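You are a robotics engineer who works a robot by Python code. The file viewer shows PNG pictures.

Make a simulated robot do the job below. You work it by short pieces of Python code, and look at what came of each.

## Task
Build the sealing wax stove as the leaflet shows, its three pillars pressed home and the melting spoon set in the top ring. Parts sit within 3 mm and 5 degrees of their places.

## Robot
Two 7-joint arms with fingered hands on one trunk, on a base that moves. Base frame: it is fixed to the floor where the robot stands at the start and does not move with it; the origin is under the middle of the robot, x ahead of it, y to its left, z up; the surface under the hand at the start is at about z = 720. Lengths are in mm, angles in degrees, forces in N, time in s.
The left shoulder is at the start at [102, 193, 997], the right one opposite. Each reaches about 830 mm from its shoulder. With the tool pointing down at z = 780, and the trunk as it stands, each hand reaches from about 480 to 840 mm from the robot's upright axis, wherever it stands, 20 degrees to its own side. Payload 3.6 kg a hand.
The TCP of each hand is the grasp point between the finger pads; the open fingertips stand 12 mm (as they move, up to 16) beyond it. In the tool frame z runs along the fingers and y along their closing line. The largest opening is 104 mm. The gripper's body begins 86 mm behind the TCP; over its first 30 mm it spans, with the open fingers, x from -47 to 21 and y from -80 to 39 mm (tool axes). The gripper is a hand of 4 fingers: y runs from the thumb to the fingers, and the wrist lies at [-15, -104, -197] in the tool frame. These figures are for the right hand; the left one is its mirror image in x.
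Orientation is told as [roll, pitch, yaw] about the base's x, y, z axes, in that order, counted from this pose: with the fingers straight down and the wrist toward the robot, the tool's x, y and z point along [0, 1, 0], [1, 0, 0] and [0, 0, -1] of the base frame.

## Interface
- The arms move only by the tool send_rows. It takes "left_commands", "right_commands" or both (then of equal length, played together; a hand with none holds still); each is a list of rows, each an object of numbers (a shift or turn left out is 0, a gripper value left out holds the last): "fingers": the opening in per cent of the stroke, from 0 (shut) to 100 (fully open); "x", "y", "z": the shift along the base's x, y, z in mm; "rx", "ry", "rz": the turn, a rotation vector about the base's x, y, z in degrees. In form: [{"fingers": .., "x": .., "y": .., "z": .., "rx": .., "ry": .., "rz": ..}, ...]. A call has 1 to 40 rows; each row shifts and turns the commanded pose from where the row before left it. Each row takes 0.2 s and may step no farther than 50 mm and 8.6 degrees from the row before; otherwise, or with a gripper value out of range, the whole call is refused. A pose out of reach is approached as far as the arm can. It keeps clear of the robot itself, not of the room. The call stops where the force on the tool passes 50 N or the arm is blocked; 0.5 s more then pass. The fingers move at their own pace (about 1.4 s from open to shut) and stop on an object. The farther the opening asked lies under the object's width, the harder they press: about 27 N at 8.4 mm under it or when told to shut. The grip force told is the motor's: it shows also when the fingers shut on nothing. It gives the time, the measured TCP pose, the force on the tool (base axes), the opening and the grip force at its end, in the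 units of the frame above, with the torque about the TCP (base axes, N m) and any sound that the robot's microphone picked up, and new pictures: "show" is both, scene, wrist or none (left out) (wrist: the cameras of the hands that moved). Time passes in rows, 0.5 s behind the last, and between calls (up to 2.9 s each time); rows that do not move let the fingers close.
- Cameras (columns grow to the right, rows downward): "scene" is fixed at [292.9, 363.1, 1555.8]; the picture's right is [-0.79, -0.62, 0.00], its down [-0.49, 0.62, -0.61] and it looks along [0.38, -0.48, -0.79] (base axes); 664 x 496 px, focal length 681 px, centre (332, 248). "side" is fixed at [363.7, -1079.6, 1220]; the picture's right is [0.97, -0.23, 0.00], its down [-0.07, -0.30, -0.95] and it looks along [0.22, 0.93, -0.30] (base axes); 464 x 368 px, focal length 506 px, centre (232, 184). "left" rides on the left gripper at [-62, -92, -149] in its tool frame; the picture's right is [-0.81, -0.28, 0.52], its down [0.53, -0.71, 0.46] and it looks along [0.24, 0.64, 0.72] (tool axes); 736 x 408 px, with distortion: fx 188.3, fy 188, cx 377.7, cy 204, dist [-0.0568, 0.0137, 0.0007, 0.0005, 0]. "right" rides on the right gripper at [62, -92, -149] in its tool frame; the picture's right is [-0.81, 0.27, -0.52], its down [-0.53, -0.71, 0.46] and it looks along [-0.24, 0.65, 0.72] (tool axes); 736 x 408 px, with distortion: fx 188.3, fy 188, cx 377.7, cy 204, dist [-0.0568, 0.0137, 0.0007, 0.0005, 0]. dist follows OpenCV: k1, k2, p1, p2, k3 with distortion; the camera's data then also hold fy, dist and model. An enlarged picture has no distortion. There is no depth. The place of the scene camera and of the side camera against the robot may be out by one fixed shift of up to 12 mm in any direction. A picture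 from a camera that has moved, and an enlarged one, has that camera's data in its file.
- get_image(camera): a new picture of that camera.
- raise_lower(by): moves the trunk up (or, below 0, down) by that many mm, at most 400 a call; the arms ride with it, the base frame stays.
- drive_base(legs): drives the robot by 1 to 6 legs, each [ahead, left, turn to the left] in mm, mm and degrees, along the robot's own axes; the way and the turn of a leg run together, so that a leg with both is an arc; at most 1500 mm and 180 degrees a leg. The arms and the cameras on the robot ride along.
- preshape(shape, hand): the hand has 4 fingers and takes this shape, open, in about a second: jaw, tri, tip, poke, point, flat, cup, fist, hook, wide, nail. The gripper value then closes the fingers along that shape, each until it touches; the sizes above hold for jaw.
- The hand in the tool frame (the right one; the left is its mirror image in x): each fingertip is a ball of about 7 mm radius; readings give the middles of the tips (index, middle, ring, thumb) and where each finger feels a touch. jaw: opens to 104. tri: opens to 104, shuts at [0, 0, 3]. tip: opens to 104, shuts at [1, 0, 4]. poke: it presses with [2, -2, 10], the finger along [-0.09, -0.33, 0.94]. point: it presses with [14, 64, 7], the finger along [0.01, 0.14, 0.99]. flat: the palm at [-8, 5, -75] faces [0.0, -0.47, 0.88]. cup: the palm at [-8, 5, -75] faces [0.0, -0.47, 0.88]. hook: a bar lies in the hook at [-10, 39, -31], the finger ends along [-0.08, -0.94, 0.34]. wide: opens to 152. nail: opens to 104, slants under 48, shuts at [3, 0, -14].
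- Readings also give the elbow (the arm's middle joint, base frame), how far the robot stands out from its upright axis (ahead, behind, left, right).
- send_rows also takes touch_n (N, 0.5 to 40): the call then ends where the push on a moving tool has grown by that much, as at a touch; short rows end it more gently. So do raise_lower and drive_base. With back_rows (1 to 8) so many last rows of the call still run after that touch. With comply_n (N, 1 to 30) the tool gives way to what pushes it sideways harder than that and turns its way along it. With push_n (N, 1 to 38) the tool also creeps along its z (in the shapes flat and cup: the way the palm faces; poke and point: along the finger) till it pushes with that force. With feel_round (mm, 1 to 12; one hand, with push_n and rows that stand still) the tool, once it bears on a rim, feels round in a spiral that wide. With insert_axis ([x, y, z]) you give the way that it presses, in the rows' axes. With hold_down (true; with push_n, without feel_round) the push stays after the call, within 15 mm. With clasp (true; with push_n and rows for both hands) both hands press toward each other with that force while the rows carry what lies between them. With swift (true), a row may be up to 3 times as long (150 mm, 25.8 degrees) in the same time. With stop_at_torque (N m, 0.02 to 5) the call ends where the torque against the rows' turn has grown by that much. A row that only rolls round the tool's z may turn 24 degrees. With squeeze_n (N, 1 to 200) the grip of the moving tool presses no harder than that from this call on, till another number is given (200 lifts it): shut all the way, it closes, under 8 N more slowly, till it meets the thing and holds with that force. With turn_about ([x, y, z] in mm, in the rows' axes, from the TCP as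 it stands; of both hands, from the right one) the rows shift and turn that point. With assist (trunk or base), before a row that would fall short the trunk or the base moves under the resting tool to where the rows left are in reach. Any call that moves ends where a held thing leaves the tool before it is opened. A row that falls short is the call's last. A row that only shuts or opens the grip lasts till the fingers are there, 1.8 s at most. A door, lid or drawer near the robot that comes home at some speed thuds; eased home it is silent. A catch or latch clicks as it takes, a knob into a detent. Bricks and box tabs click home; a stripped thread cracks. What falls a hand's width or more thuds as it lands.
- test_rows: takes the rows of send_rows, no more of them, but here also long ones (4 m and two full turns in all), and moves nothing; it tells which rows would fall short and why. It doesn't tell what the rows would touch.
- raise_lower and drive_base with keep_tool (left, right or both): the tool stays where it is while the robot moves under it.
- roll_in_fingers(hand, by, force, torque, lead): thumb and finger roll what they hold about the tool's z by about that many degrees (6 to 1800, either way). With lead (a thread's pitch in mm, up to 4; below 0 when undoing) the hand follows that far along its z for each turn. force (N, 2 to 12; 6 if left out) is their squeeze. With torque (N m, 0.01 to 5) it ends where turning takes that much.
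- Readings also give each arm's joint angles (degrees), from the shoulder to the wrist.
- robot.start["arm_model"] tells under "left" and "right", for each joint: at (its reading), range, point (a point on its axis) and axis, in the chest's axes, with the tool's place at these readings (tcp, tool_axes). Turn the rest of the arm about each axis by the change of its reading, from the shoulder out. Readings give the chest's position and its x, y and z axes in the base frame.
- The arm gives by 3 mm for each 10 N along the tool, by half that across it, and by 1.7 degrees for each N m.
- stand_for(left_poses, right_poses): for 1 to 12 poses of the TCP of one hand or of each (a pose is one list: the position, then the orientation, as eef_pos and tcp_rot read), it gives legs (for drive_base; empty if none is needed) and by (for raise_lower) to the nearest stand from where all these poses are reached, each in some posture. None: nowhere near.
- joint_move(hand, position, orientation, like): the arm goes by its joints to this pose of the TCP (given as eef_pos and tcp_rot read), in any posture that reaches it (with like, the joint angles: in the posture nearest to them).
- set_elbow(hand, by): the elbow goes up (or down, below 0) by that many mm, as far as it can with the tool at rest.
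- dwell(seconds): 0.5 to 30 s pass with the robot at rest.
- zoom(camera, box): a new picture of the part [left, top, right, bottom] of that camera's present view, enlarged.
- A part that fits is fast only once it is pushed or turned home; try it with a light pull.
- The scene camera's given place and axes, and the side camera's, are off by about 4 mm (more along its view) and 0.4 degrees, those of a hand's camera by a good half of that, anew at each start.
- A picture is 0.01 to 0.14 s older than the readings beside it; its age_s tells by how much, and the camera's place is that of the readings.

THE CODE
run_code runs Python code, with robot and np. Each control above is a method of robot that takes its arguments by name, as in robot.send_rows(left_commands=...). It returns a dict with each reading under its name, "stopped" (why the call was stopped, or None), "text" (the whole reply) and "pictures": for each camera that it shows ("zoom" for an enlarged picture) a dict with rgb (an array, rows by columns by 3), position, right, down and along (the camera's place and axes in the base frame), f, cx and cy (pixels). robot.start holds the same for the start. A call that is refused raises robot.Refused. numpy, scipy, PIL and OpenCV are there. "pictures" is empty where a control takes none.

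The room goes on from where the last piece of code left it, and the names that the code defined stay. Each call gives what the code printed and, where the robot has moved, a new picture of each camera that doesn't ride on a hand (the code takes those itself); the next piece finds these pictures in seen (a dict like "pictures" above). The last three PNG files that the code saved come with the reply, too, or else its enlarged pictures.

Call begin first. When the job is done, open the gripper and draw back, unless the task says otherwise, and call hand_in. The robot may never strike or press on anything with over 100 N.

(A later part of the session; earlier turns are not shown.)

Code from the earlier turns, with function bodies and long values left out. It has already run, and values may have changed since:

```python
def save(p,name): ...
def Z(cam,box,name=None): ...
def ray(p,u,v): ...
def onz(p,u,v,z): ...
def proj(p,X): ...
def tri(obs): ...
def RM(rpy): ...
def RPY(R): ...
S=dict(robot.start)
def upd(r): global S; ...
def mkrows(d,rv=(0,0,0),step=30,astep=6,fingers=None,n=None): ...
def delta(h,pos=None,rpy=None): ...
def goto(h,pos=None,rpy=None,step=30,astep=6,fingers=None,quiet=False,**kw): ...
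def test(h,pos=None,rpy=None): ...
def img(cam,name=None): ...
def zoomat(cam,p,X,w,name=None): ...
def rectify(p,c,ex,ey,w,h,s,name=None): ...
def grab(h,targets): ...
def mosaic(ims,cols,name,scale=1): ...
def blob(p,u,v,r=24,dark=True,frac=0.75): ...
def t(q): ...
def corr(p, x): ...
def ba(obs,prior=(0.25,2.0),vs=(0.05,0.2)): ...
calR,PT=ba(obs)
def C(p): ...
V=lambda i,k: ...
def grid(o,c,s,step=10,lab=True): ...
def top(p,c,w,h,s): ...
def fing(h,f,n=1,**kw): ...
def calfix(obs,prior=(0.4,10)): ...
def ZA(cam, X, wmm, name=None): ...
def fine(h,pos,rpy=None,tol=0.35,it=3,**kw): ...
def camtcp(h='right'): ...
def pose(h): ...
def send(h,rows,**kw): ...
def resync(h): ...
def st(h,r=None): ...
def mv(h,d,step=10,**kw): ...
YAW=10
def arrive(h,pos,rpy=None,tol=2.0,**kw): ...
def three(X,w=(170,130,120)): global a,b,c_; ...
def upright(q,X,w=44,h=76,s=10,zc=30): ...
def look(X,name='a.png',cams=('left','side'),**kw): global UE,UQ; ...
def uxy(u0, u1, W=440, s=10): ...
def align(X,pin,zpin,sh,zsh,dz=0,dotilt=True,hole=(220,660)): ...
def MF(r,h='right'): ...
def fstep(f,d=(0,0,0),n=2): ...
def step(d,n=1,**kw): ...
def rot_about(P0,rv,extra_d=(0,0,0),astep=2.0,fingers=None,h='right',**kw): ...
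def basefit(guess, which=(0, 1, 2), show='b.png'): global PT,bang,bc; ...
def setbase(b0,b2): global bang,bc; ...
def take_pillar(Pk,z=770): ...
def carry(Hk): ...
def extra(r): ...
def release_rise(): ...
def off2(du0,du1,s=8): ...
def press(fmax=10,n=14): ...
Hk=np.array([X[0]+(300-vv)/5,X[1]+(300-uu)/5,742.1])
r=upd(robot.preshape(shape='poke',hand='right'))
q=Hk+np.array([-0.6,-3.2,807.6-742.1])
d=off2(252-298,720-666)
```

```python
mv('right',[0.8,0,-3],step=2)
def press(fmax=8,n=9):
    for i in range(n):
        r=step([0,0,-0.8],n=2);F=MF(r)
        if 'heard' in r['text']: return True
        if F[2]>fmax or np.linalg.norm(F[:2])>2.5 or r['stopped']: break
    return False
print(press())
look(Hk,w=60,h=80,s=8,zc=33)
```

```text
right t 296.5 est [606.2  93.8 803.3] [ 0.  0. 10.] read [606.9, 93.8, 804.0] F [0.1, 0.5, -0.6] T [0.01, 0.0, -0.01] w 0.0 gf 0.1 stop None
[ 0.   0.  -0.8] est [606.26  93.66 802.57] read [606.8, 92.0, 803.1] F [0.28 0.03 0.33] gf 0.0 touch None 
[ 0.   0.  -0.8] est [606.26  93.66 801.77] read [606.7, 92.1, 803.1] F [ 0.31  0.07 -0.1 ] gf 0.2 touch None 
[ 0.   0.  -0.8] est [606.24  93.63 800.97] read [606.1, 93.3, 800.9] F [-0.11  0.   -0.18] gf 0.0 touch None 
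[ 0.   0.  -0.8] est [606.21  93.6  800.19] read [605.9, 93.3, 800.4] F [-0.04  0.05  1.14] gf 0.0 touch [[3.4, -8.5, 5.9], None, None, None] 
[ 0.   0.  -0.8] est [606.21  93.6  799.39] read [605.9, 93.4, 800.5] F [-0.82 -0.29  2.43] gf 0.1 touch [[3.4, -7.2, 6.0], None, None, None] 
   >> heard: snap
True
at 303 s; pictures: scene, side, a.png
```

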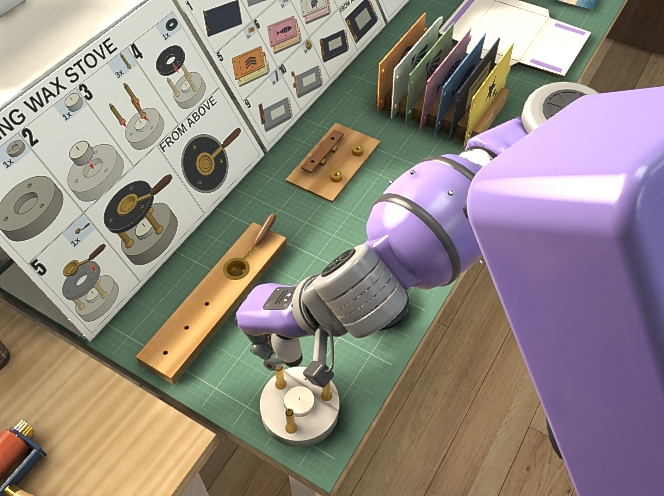

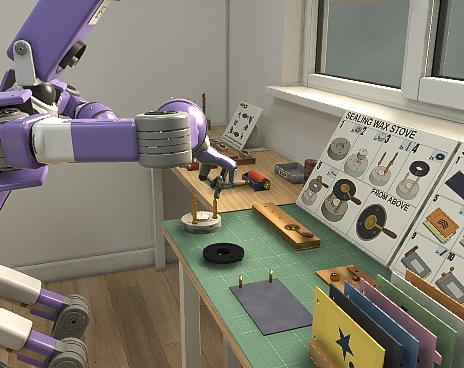

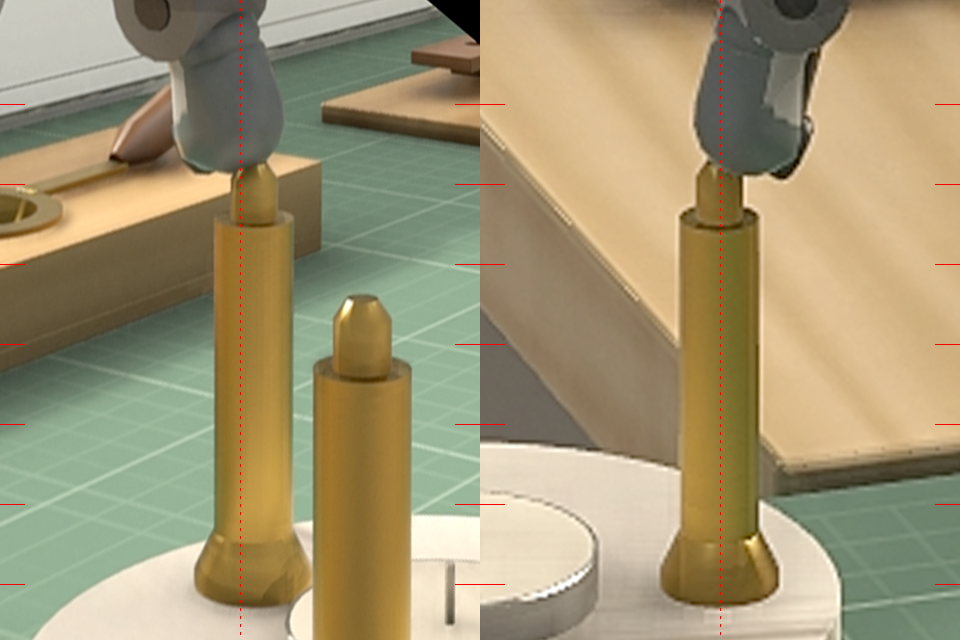

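```python
mv('right',[0,0,12],step=3);mv('right',[0,0,45],step=10)
arrive('right',[650,-150,850],[0,0,0],step=20)
upd(robot.preshape(shape='tri',hand='right'));fing('right',100,3)
rc=(PT['r0']+PT['r1']+PT['r2'])/3;print(rc)
l=ZA('left',rc,200);a=ZA('right',rc,200);b=ZA('scene',rc,140);c_=ZA('side',rc,130)
g=lambda o:(255*(o/255.)**0.55).astype(np.uint8)
mosaic([g(q['rgb']) for q in(l,a,b,c_)],2,'a.png')
mosaic([g(top(q,[rc[0],rc[1],724],130,130,5)) for q in(l,a,b,c_)],2,'b.png')
```

```text
right t 304.1 est [606.2  93.6 811.4] [ 0.  0. 10.] read [605.9, 93.7, 811.5] F [-0.2, 0.2, -0.4] T [0.0, 0.03, -0.03] w 0.0 gf 0.1 stop None
right t 305.6 est [606.   93.7 856.6] [ 0.  0. 10.] read [604.5, 94.8, 858.3] F [0.0, 0.0, 0.3] T [0.01, 0.01, -0.01] w 0.0 gf 0.1 stop None
right t 308.7 est [ 650.1 -150.   850.7] [-0.  0. -0.] read [650.4, -150.1, 852.3] F [0.0, -0.8, 0.2] T [0.03, 0.02, -0.01] w 0.0 gf 0.0 stop None
[580.74 -88.   735.5 ]
at 310 s; pictures: scene, side, a.png, b.png
```

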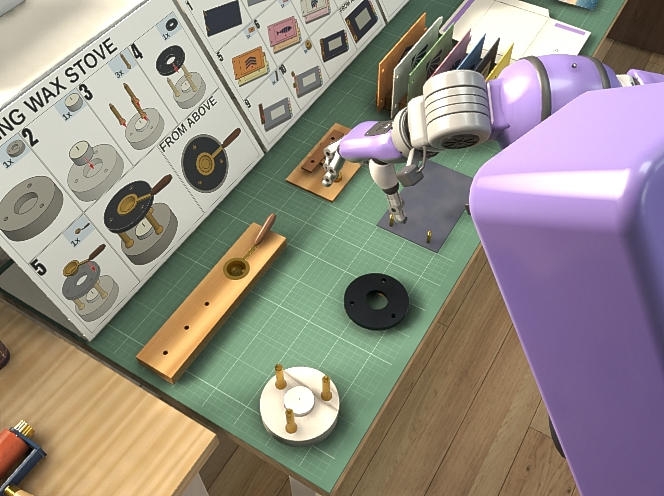

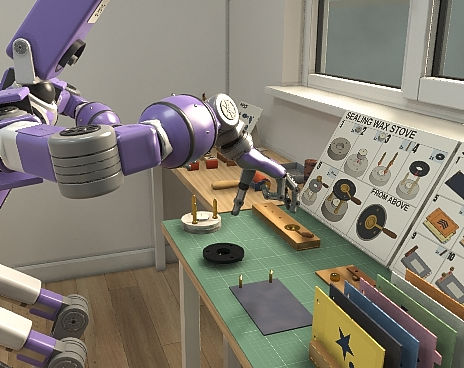

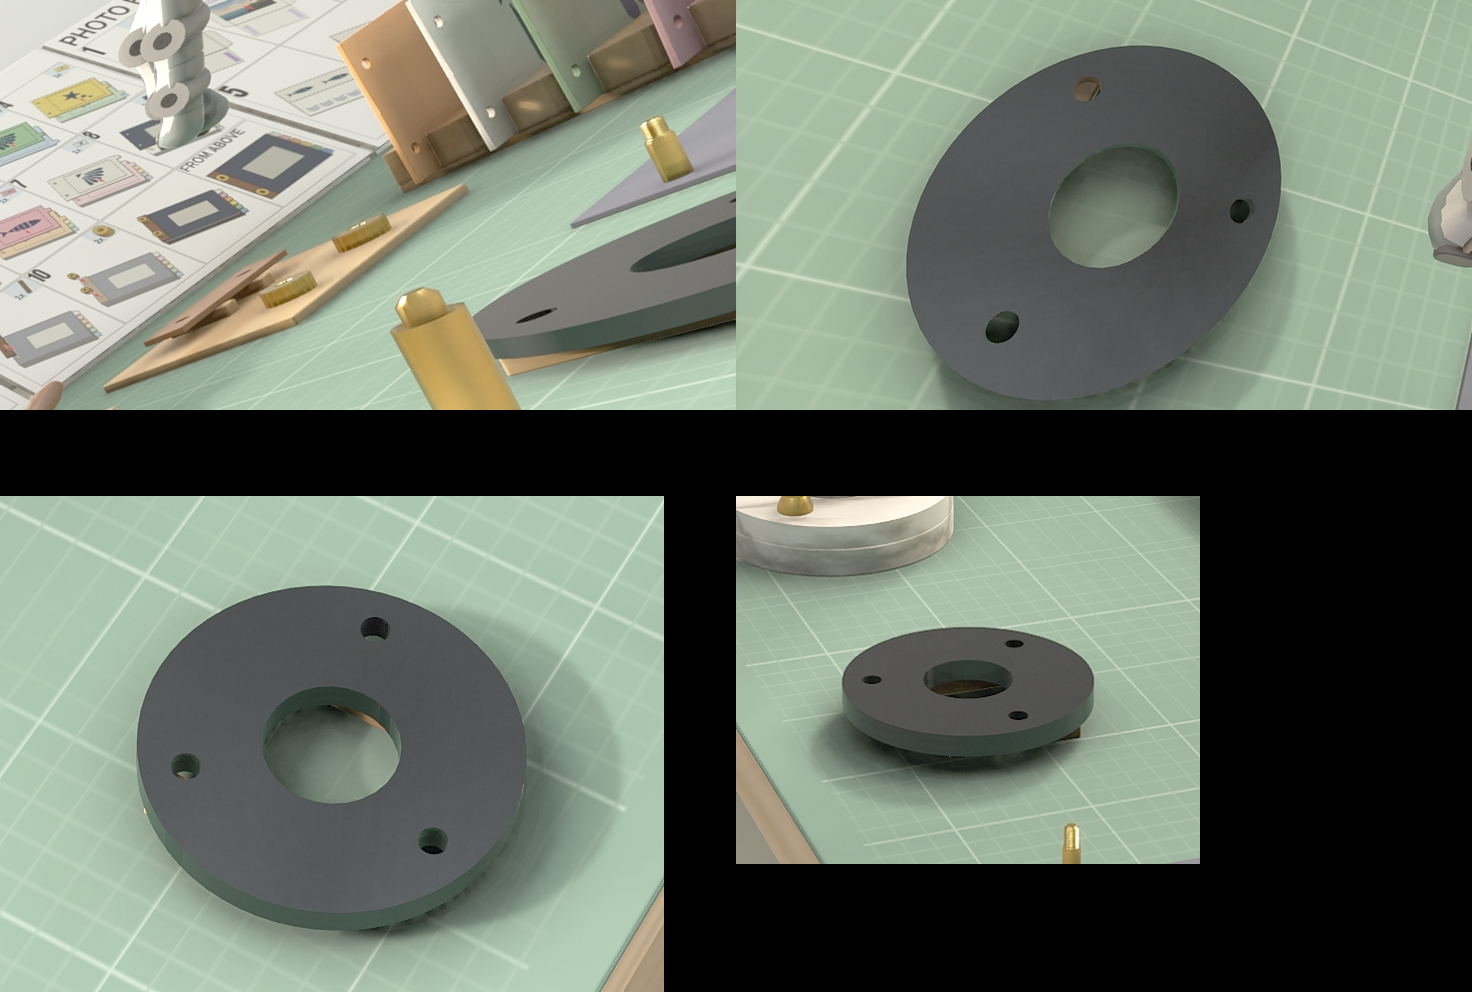

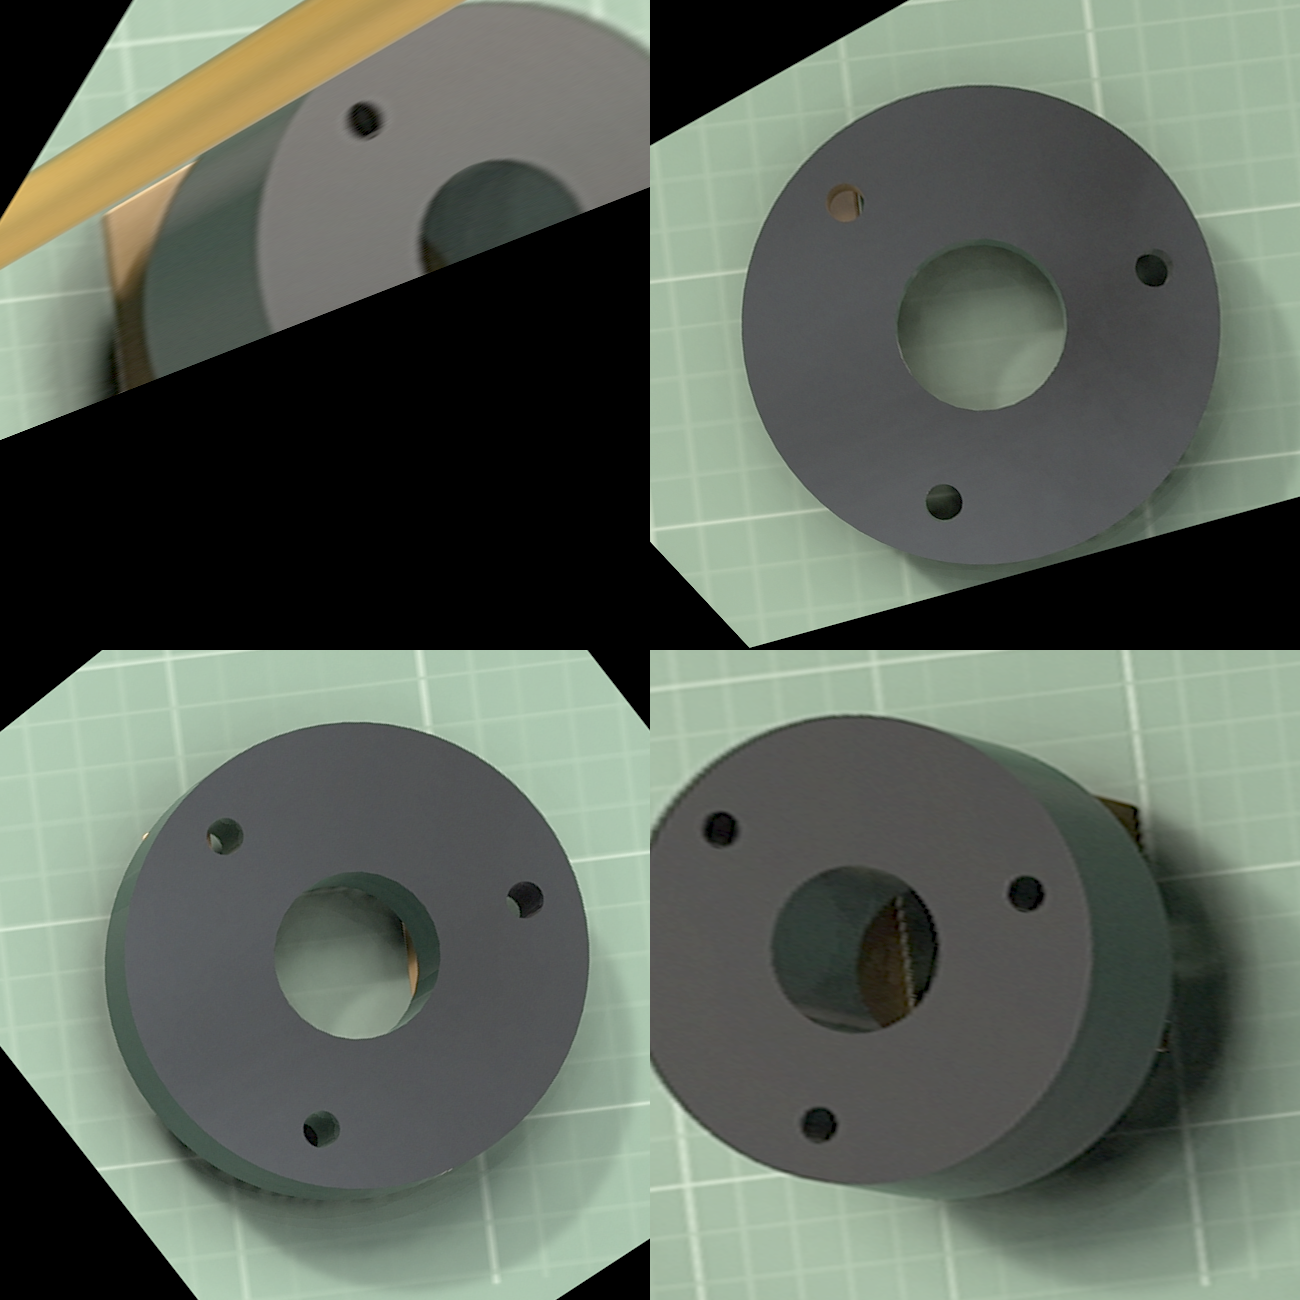

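```python
oR=top(b,[rc[0],rc[1],735.5],120,120,5)
YP=22
test('right',[rc[0],rc[1],735],[0,0,YP]);test('right',[564.6,100.3,795],[0,0,YP-55])
arrive('right',[rc[0]-0.4,rc[1],790],[0,0,YP],step=15,fingers=100)
arrive('right',[rc[0]-0.4,rc[1],752],[0,0,YP],step=6)
print(S['right_fingertips'],S['right_grip_width'])
three(rc,(220,170,150))
```

```text
every row is in reach
right fingertips at the last pose, as now bent (base frame): [[632.0, -58.0, 732.0], [639.0, -73.0, 731.0], [583.0, -113.0, 790.0], [526.0, -109.0, 733.0]]
every row is in reach
right fingertips at the last pose, as now bent (base frame): [[618.0, 77.0, 792.0], [610.0, 62.0, 791.0], [545.0, 85.0, 850.0], [515.0, 134.0, 793.0]]
right t 312.4 est [580.1 -87.9 789.4] [-0.   0.  21.9] read [579.6, -87.7, 788.5] F [-0.7, 0.3, -1.4] T [-0.01, -0.04, -0.03] w 102.9 gf 0.1 stop None
right t 314.3 est [580.3 -87.6 752.4] [ 0.   0.  21.9] read [580.2, -86.7, 753.4] F [-0.8, -0.4, 0.3] T [0.01, 0.01, 0.02] w 102.9 gf 0.1 stop None
[[7.4, 55.9, 1.8], [-8.5, 59.1, 3.8], [-25.8, -7.7, -55.0], [-0.7, -59.9, 2.3]] 102.9
at 314 s; pictures: scene, side, a.png, b.png, c.png
```

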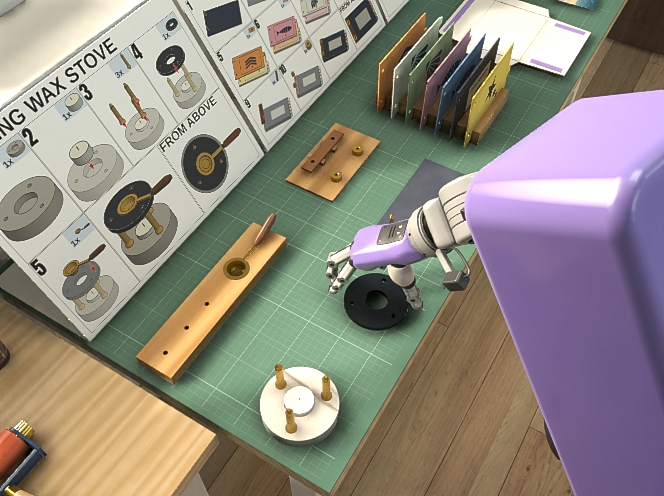

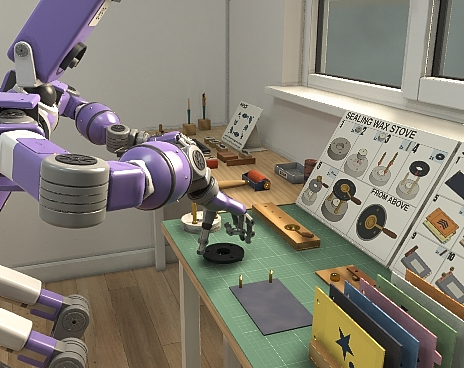

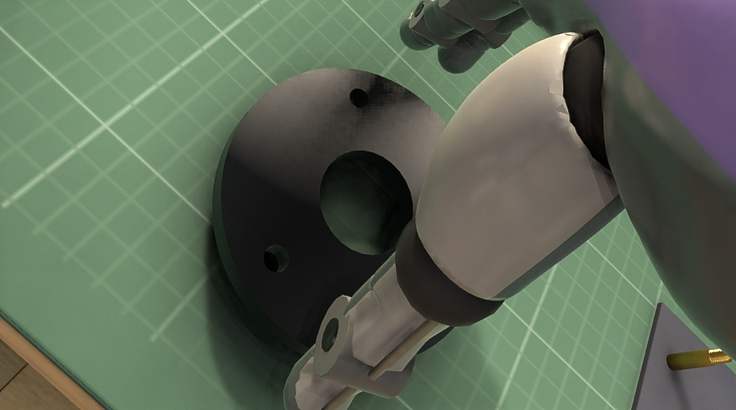

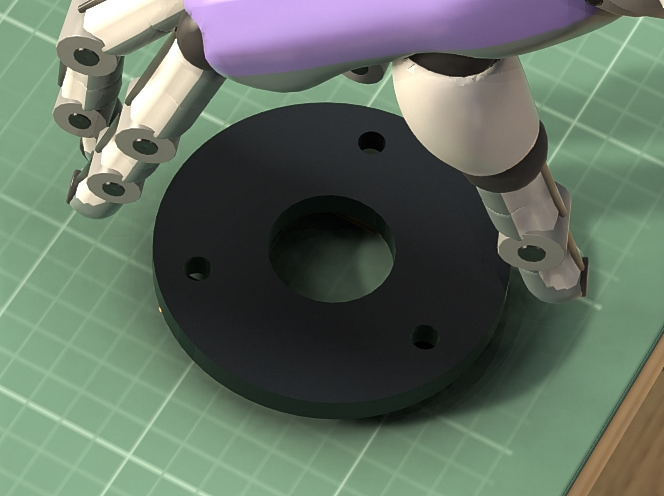

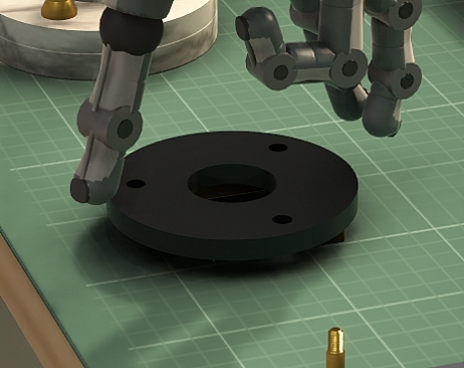

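```python
arrive('right',[rc[0]-0.4,rc[1],735.3],[0,0,YP],step=2,touch_n=3)
r=send('right',[{'fingers':70}]+[{}]*5,squeeze_n=10);st('right');extra(r);print(S['right_fingertips'])
three(rc,(220,170,150))
```

```text
right t 316.3 est [580.2 -87.9 735.4] [ 0.   0.  22.1] read [579.7, -87.7, 735.8] F [0.1, 0.6, 0.5] T [0.01, 0.02, 0.0] w 102.9 gf 0.1 stop None
right t 318.5 est [580.3 -87.8 735.3] [ 0.   0.  22.1] read [580.7, -87.2, 734.8] F [1.1, -0.4, 0.4] T [-0.04, 0.01, 0.0] w 89.0 gf 10.1 stop None
['right_mean force: [0.0, -0.13, 0.35]', 'right_touch: [[9.0, 45.8, -1.5], [-7.8, 46.1, 4.1], -, [0.2, -44.2, 1.4]]']
[[9.5, 52.0, 4.9], [-9.1, 50.8, 4.0], [-25.7, -5.0, -65.9], [-1.0, -49.8, 2.6]]
at 319 s; pictures: scene, side, a.png, b.png, c.png
```

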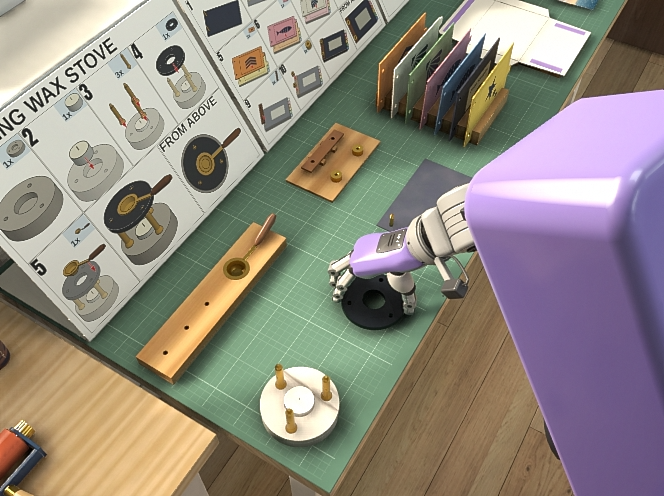

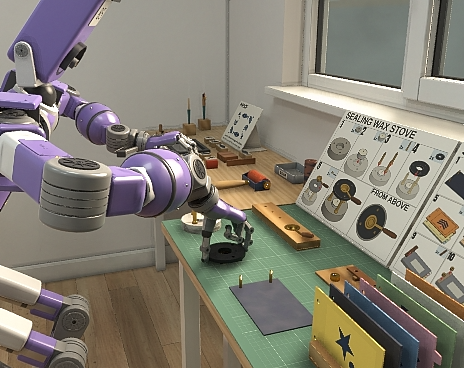

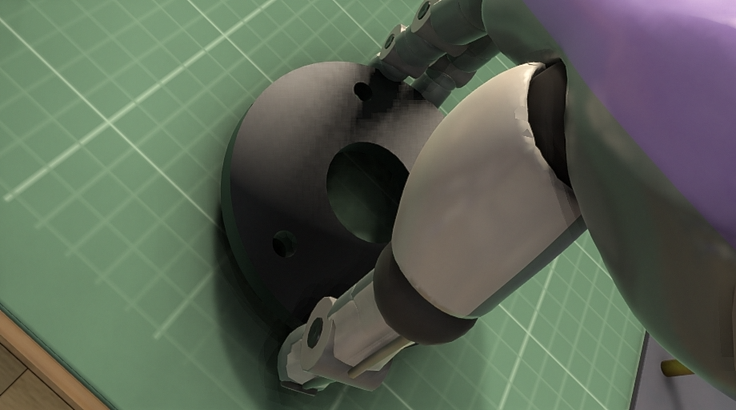

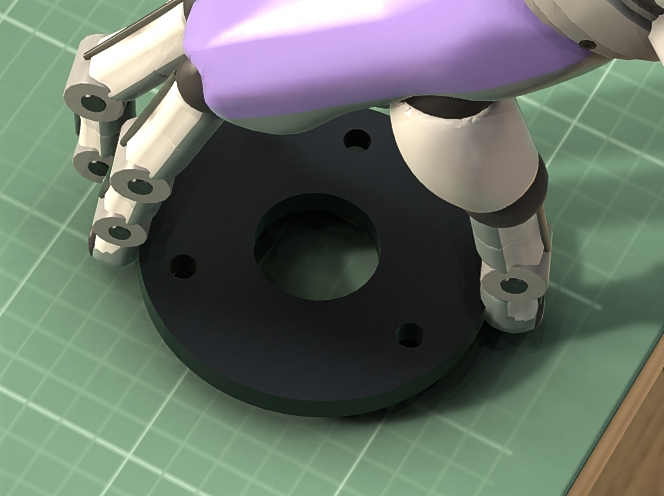

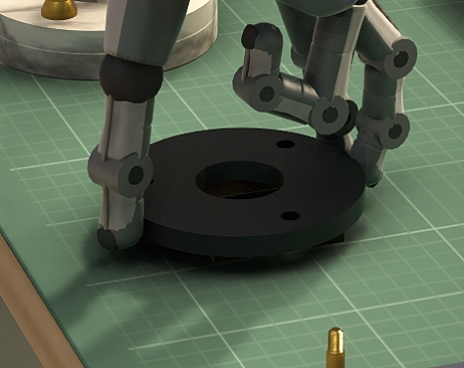

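```python
r=send('right',mkrows([0,0,8],step=1.5)+[{}]*4);st('right');extra(r)
r=send('right',mkrows([0,0,12],step=3)+[{}]*4);st('right');extra(r)
three(rc+[0,0,18],(220,170,150))
```

```text
right t 320.6 est [580.7 -87.6 743.3] [ 0.   0.  22.1] read [582.6, -86.4, 743.5] F [0.8, 0.5, -0.8] T [-0.02, 0.0, 0.02] w 88.6 gf 10.0 stop None
['right_mean force: [-0.1, -0.01, -1.11]', 'right_touch: [[8.5, 45.5, -1.1], [-7.7, 46.4, 4.0], -, [1.1, -43.7, 1.1]]']
right t 322.3 est [580.7 -87.6 755.3] [ 0.   0.  22.1] read [581.1, -87.7, 755.1] F [-0.2, 1.0, -1.8] T [0.02, -0.05, 0.03] w 87.7 gf 9.6 stop None
['right_mean force: [-0.09, 0.32, -1.17]', 'right_touch: [[7.6, 46.2, -1.4], [-8.0, 46.0, 3.7], -, [1.5, -44.9, 0.5]]']
at 322 s; pictures: scene, side, a.png, b.png, c.png
```

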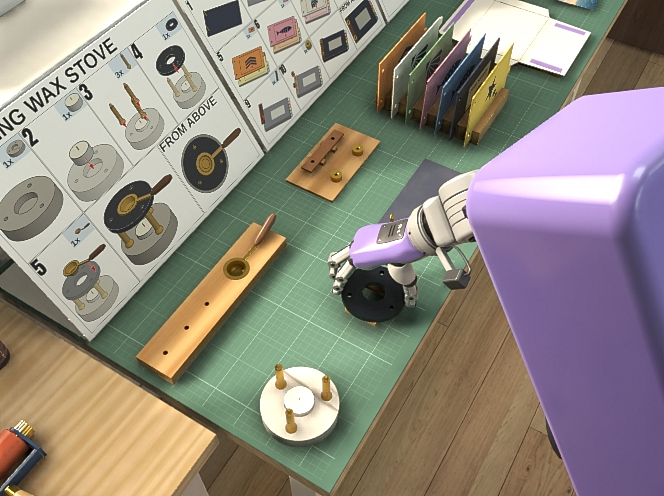

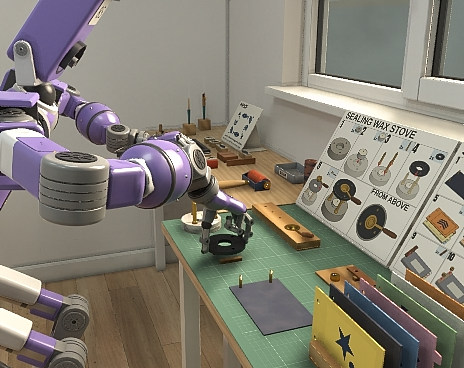

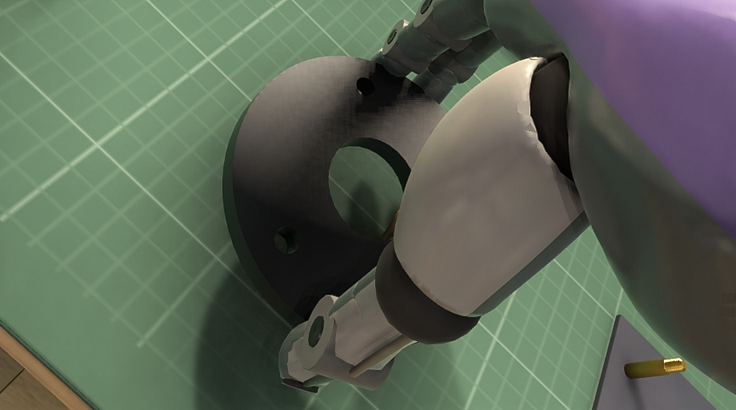

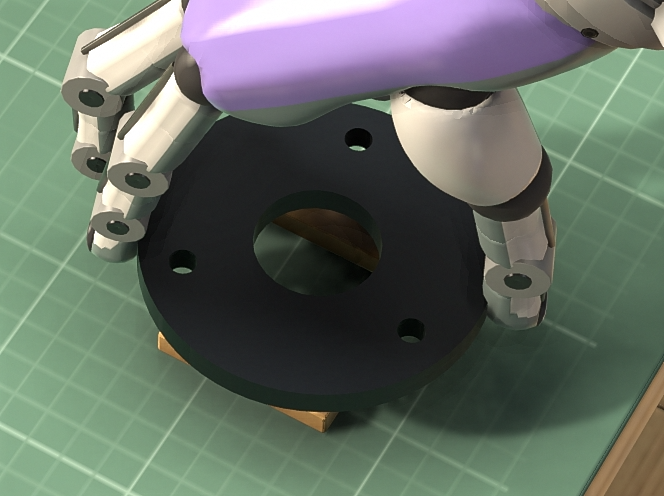

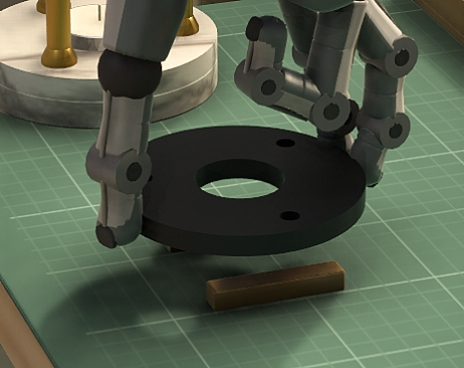

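```python
h0=tri([(b,182,261),(c_,286,142),(a,366,86)]);h1=tri([(b,358,138),(c_,290,215)]);
print(h0,h1)
h0=tri([(b,182,261),(c_,286,142)])[0];h1=h1[0];zz=(h0[2]+h1[2])/2
h2=tri([(b,411,329),(a,286,240)]);print(h0,h2,onz(b,411,329,zz))
X=np.array([564.6,100.3,780]);l=ZA('left',X,260);b2_=ZA('scene',X,130);c2=ZA('side',X,110)
mosaic([l['rgb'],b2_['rgb'],c2['rgb']],2,'a.png')
```

```text
(array([607.58, -59.8 , 756.23]), [0.12, 0.1, 0.16]) (array([ 594.97, -119.38,  754.63]), [0.13, 0.13])
[607.56 -59.95 756.19] (array([549.43, -78.52, 756.97]), [0.27, 0.27]) [550.18 -79.54 755.41]
at 322 s; pictures: a.png
```

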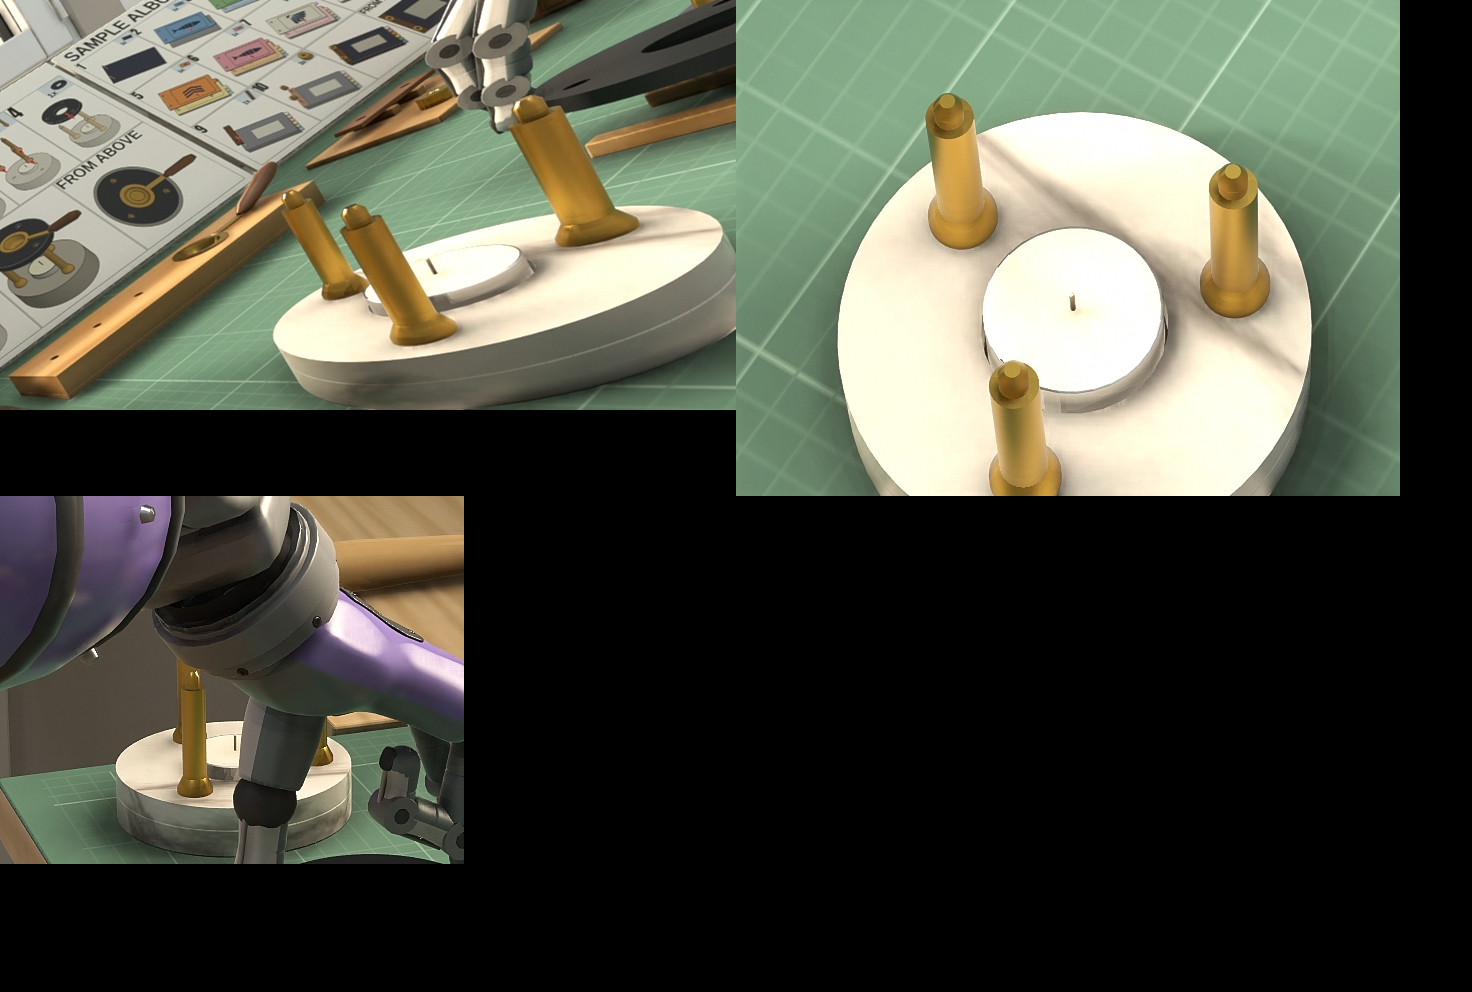

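```python
TIP=np.array([onz(b2_,*q,795.0) for q in[(211,101),(276,369),(496,171)]]);print(TIP,[np.linalg.norm(TIP[i]-TIP[i-1]) for i in range(3)],TIP.mean(0))
print(tri([(b2_,496,171),(c2,194,671-496)]))
Hh=np.array([h0,h2[0],h1]);print([np.linalg.norm(Hh[i]-Hh[i-1]) for i in range(3)])
def kabsch(A,B):
    ca,cb=A.mean(0),B.mean(0);U,_,Vt=np.linalg.svd((B-cb).T@(A-ca));D=np.diag([1,1,np.linalg.det(U@Vt)]);R=U@D@Vt;return R,cb-R@ca
p_,R_=pose('right');Ht=(Hh-p_)@R_;print('holes in tool',Ht,Ht.mean(0))
def ringpose(ztop):
    B=TIP.copy();B[:,2]=ztop;R,t_=kabsch(Ht,B);return t_,RPY(R)
q,rpy=ringpose(813);print(q,rpy)
mv('right',[0,0,75],step=10)
arrive('right',[q[0],q[1]-80,835],[0,0,(YP+rpy[2])/2],step=10,astep=3)
arrive('right',[q[0],q[1],832],rpy,step=10,astep=3)
r=arrive('right',q,rpy,step=3,touch_n=2.5);extra(r)
def four(X):
    global l,a,b,c_
    l=ZA('left',X,260);a=ZA('right',X,220);b=ZA('scene',X,140);c_=ZA('side',X,125)
    g=lambda o:(255*(o/255.)**0.65).astype(np.uint8)
    mosaic([g(q['rgb']) for q in(l,a,b,c_)],2,'a.png')
four(np.r_[TIP.mean(0)[:2],800])
```

```text
[[599.62  95.58 795.  ]
 [551.2  131.96 795.  ]
 [543.66  71.89 795.  ]] [np.float64(60.772579704405054), np.float64(60.562740035556175), np.float64(60.549890278502005)] [564.83  99.81 795.  ]
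(array([543.82,  71.83, 794.91]), [0.12, 0.12])
[np.float64(60.77195895893795), np.float64(61.02443972973957), np.float64(61.2215504051248)]
holes in tool [[ 15.52  35.25  -0.89]
 [ 20.16 -25.59  -1.67]
 [-34.82   1.24   0.67]] [ 0.29  3.63 -0.63]
[561.62 101.52 812.34] [ -2.16  -0.57 -32.9 ]
right t 324.3 est [580.7 -87.3 830.5] [ 0.   0.  22.1] read [580.5, -86.1, 831.3] F [-0.1, 0.3, -0.7] T [-0.02, 0.0, 0.01] w 87.7 gf 10.0 stop None
right t 327.1 est [561.6  21.9 834.8] [ 0.1  0.  -5.3] read [561.5, 22.8, 834.4] F [-0.1, -0.3, -1.4] T [0.0, -0.03, -0.01] w 87.7 gf 10.0 stop None
right t 329.5 est [561.7 102.5 831.8] [ -2.2  -0.7 -32.8] read [561.8, 103.9, 831.6] F [-0.4, 0.1, -0.8] T [-0.06, 0.02, -0.03] w 90.0 gf 9.4 stop None
right t 331.3 est [561.7 101.8 812.4] [ -2.   -0.5 -33. ] read [561.8, 102.6, 812.4] F [-0.1, 0.0, -1.3] T [0.02, 0.02, -0.02] w 90.0 gf 10.0 stop None
['right_touch: [[8.5, 45.8, -0.4], [-7.8, 46.0, 4.4], -, [1.1, -44.6, 1.3]]']
at 331 s; pictures: scene, side, a.png
```

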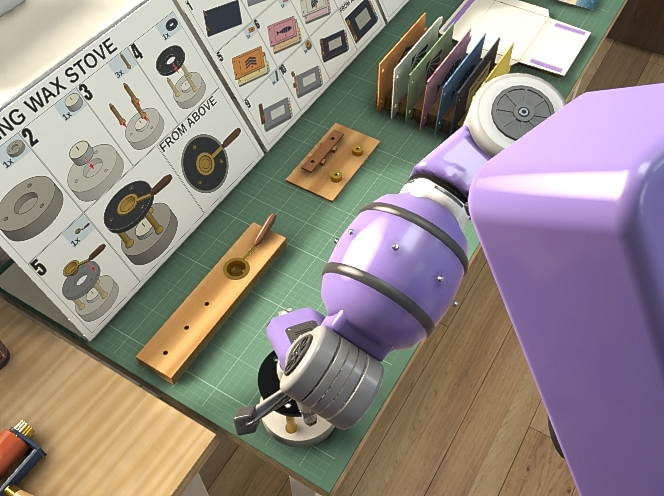

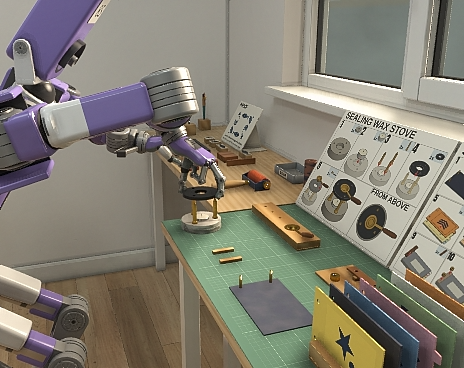

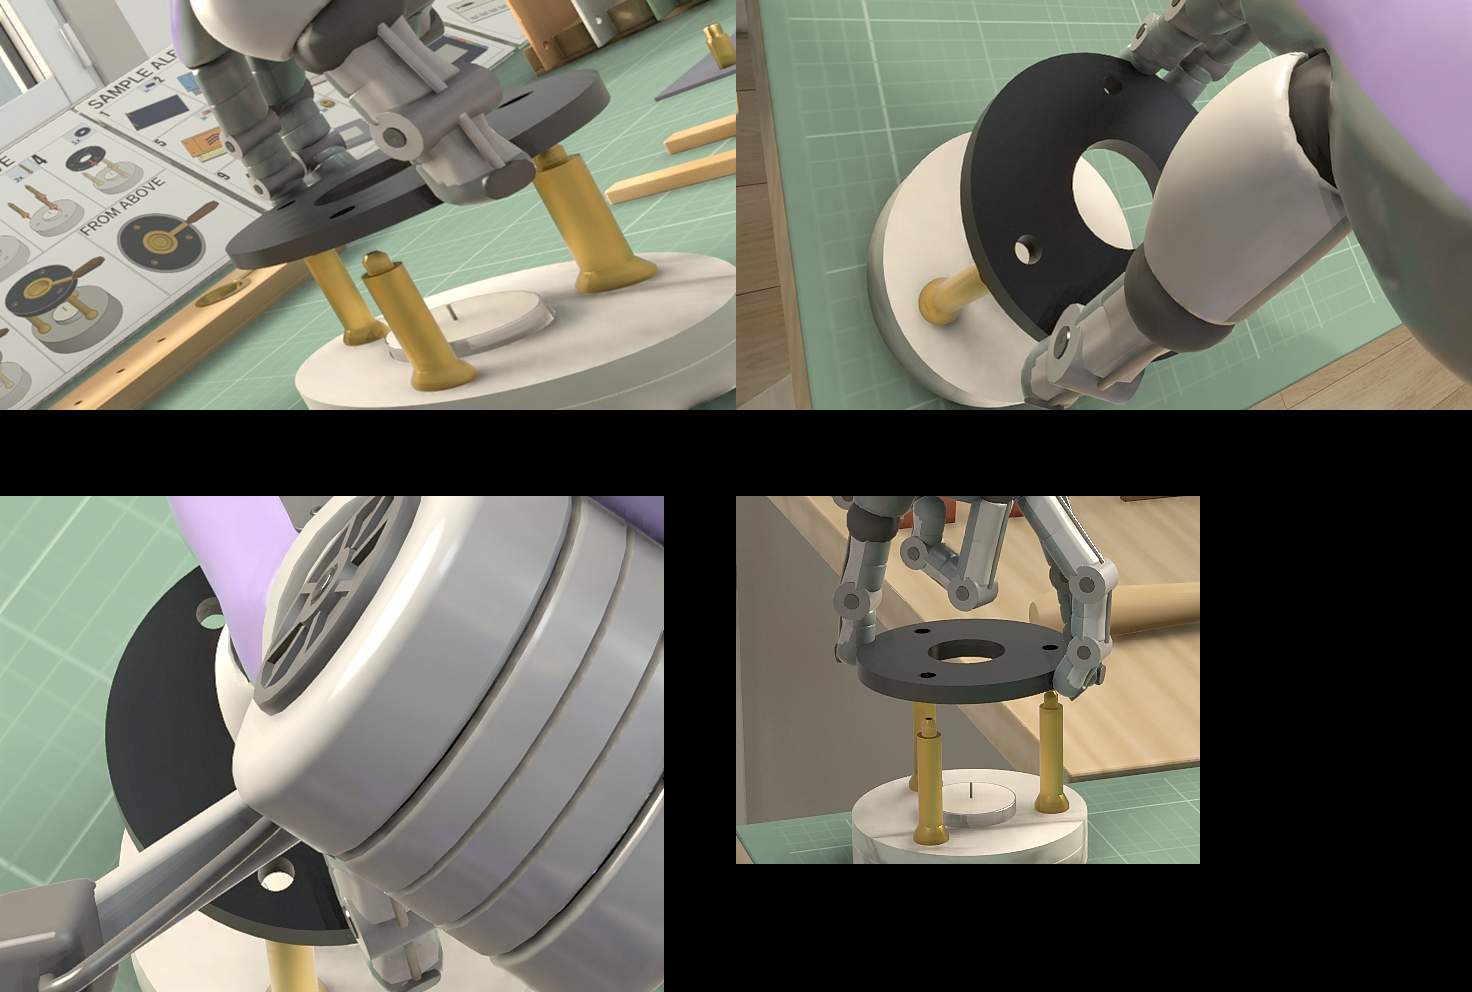

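```python
print('tips check',proj(c_,TIP),proj(l,TIP))
A=tri([(b,213,117),(c_,314,152),(a,376,86)]);B_=tri([(b,276,378),(c_,186,135),(a,292,249)]);C_=tri([(c_,192,179),(l,517,99)])
print(A,B_,C_,tri([(b,276,378),(c_,186,135)]))
ims=[]
for k in range(3):
    X=TIP[k].copy();X[2]=795
    row=[]
    for q in (l,c_):
        o,e=upright(q,X,w=30,h=44,s=10,zc=8);row.append(o)
    ims.append(np.vstack(row))
mosaic(ims,3,'a.png')
```

```text
tips check [[315.75 194.17]
 [188.   174.93]
 [193.31 222.38]] [[304.75 239.94]
 [365.52 254.81]
 [537.59 147.51]]
(array([599.07,  97.17, 812.82]), [0.99, 0.44, 1.33]) (array([550.65, 133.91, 812.25]), [0.81, 0.34, 1.06]) (array([543.08,  71.75, 813.32]), [0.6, 0.6]) (array([550.94, 133.3 , 812.61]), [0.08, 0.08])
at 331 s; pictures: a.png
```

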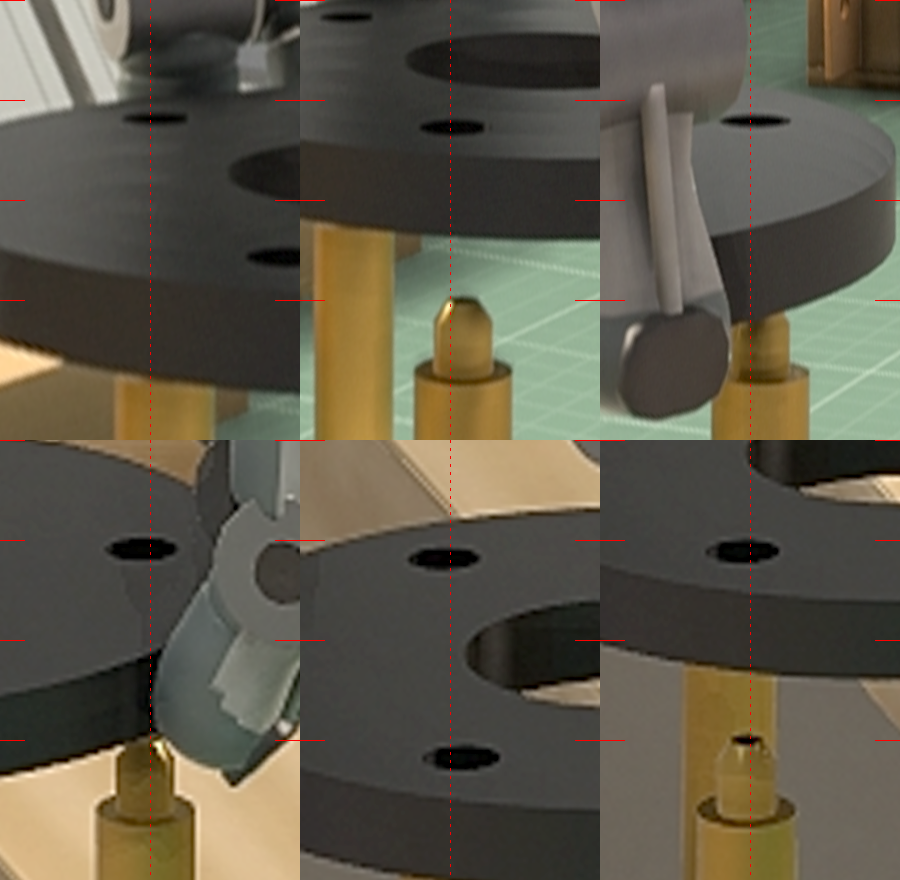

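```python
mv('right',[0.15,-1.45,-7.3],step=2,touch_n=2.5)
def ringlook():
    global l,c_
    X=np.r_[TIP.mean(0)[:2],800];l=ZA('left',X,260);c_=ZA('side',X,125);ims=[]
    for k in range(3):
        ims.append(np.vstack([upright(q,TIP[k],w=30,h=44,s=10,zc=-2)[0] for q in (l,c_)]))
    mosaic(ims,3,'a.png')
ringlook()
```

```text
right t 332.6 est [561.5 100.2 805.1] [ -2.   -0.5 -33. ] read [560.2, 99.6, 805.1] F [-0.1, 0.5, -0.6] T [0.02, -0.01, 0.01] w 90.0 gf 10.1 stop None
at 333 s; pictures: scene, side, a.png
```

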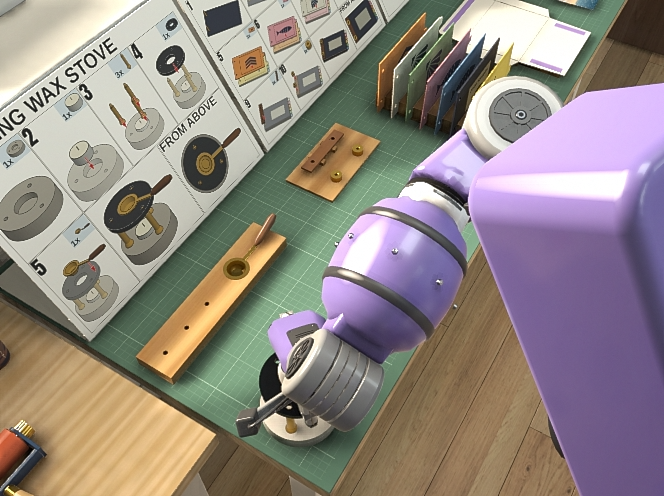

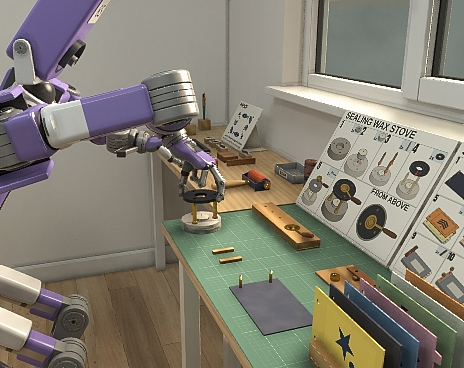

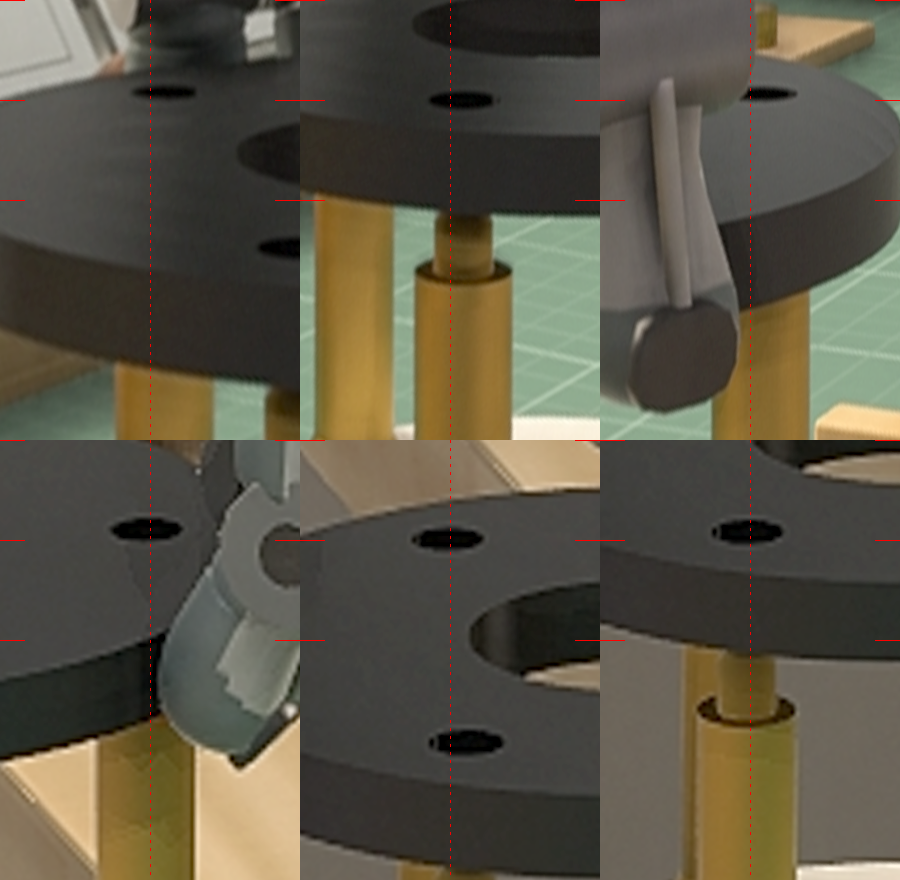

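```python
r=send('right',mkrows([0,0,-12.5],step=0.5)+[{}]*2,touch_n=4);st('right');extra(r)
ringlook()
```

```text
right t 338.1 est [561.6  98.5 796. ] [ -1.9  -0.7 -33.2] read [561.6, 98.5, 796.1] F [0.2, 0.7, 1.2] T [-0.02, -0.07, 0.02] w 90.9 gf 9.6 stop stopped in row 25 (right hand): the force on the tool changed by as much as was asked; the commanded pose now lies on the row's line, as far along as the tool got
['right_touch: [[7.5, 43.8, -0.4], [-7.7, 43.8, 4.3], -, [0.7, -45.6, 1.4]]', "stopped in row 25 (right hand): the force on the tool changed by as much as was asked; the commanded pose now lies on the row's line, as far along as the tool got"]
at 338 s; pictures: scene, side, a.png
```

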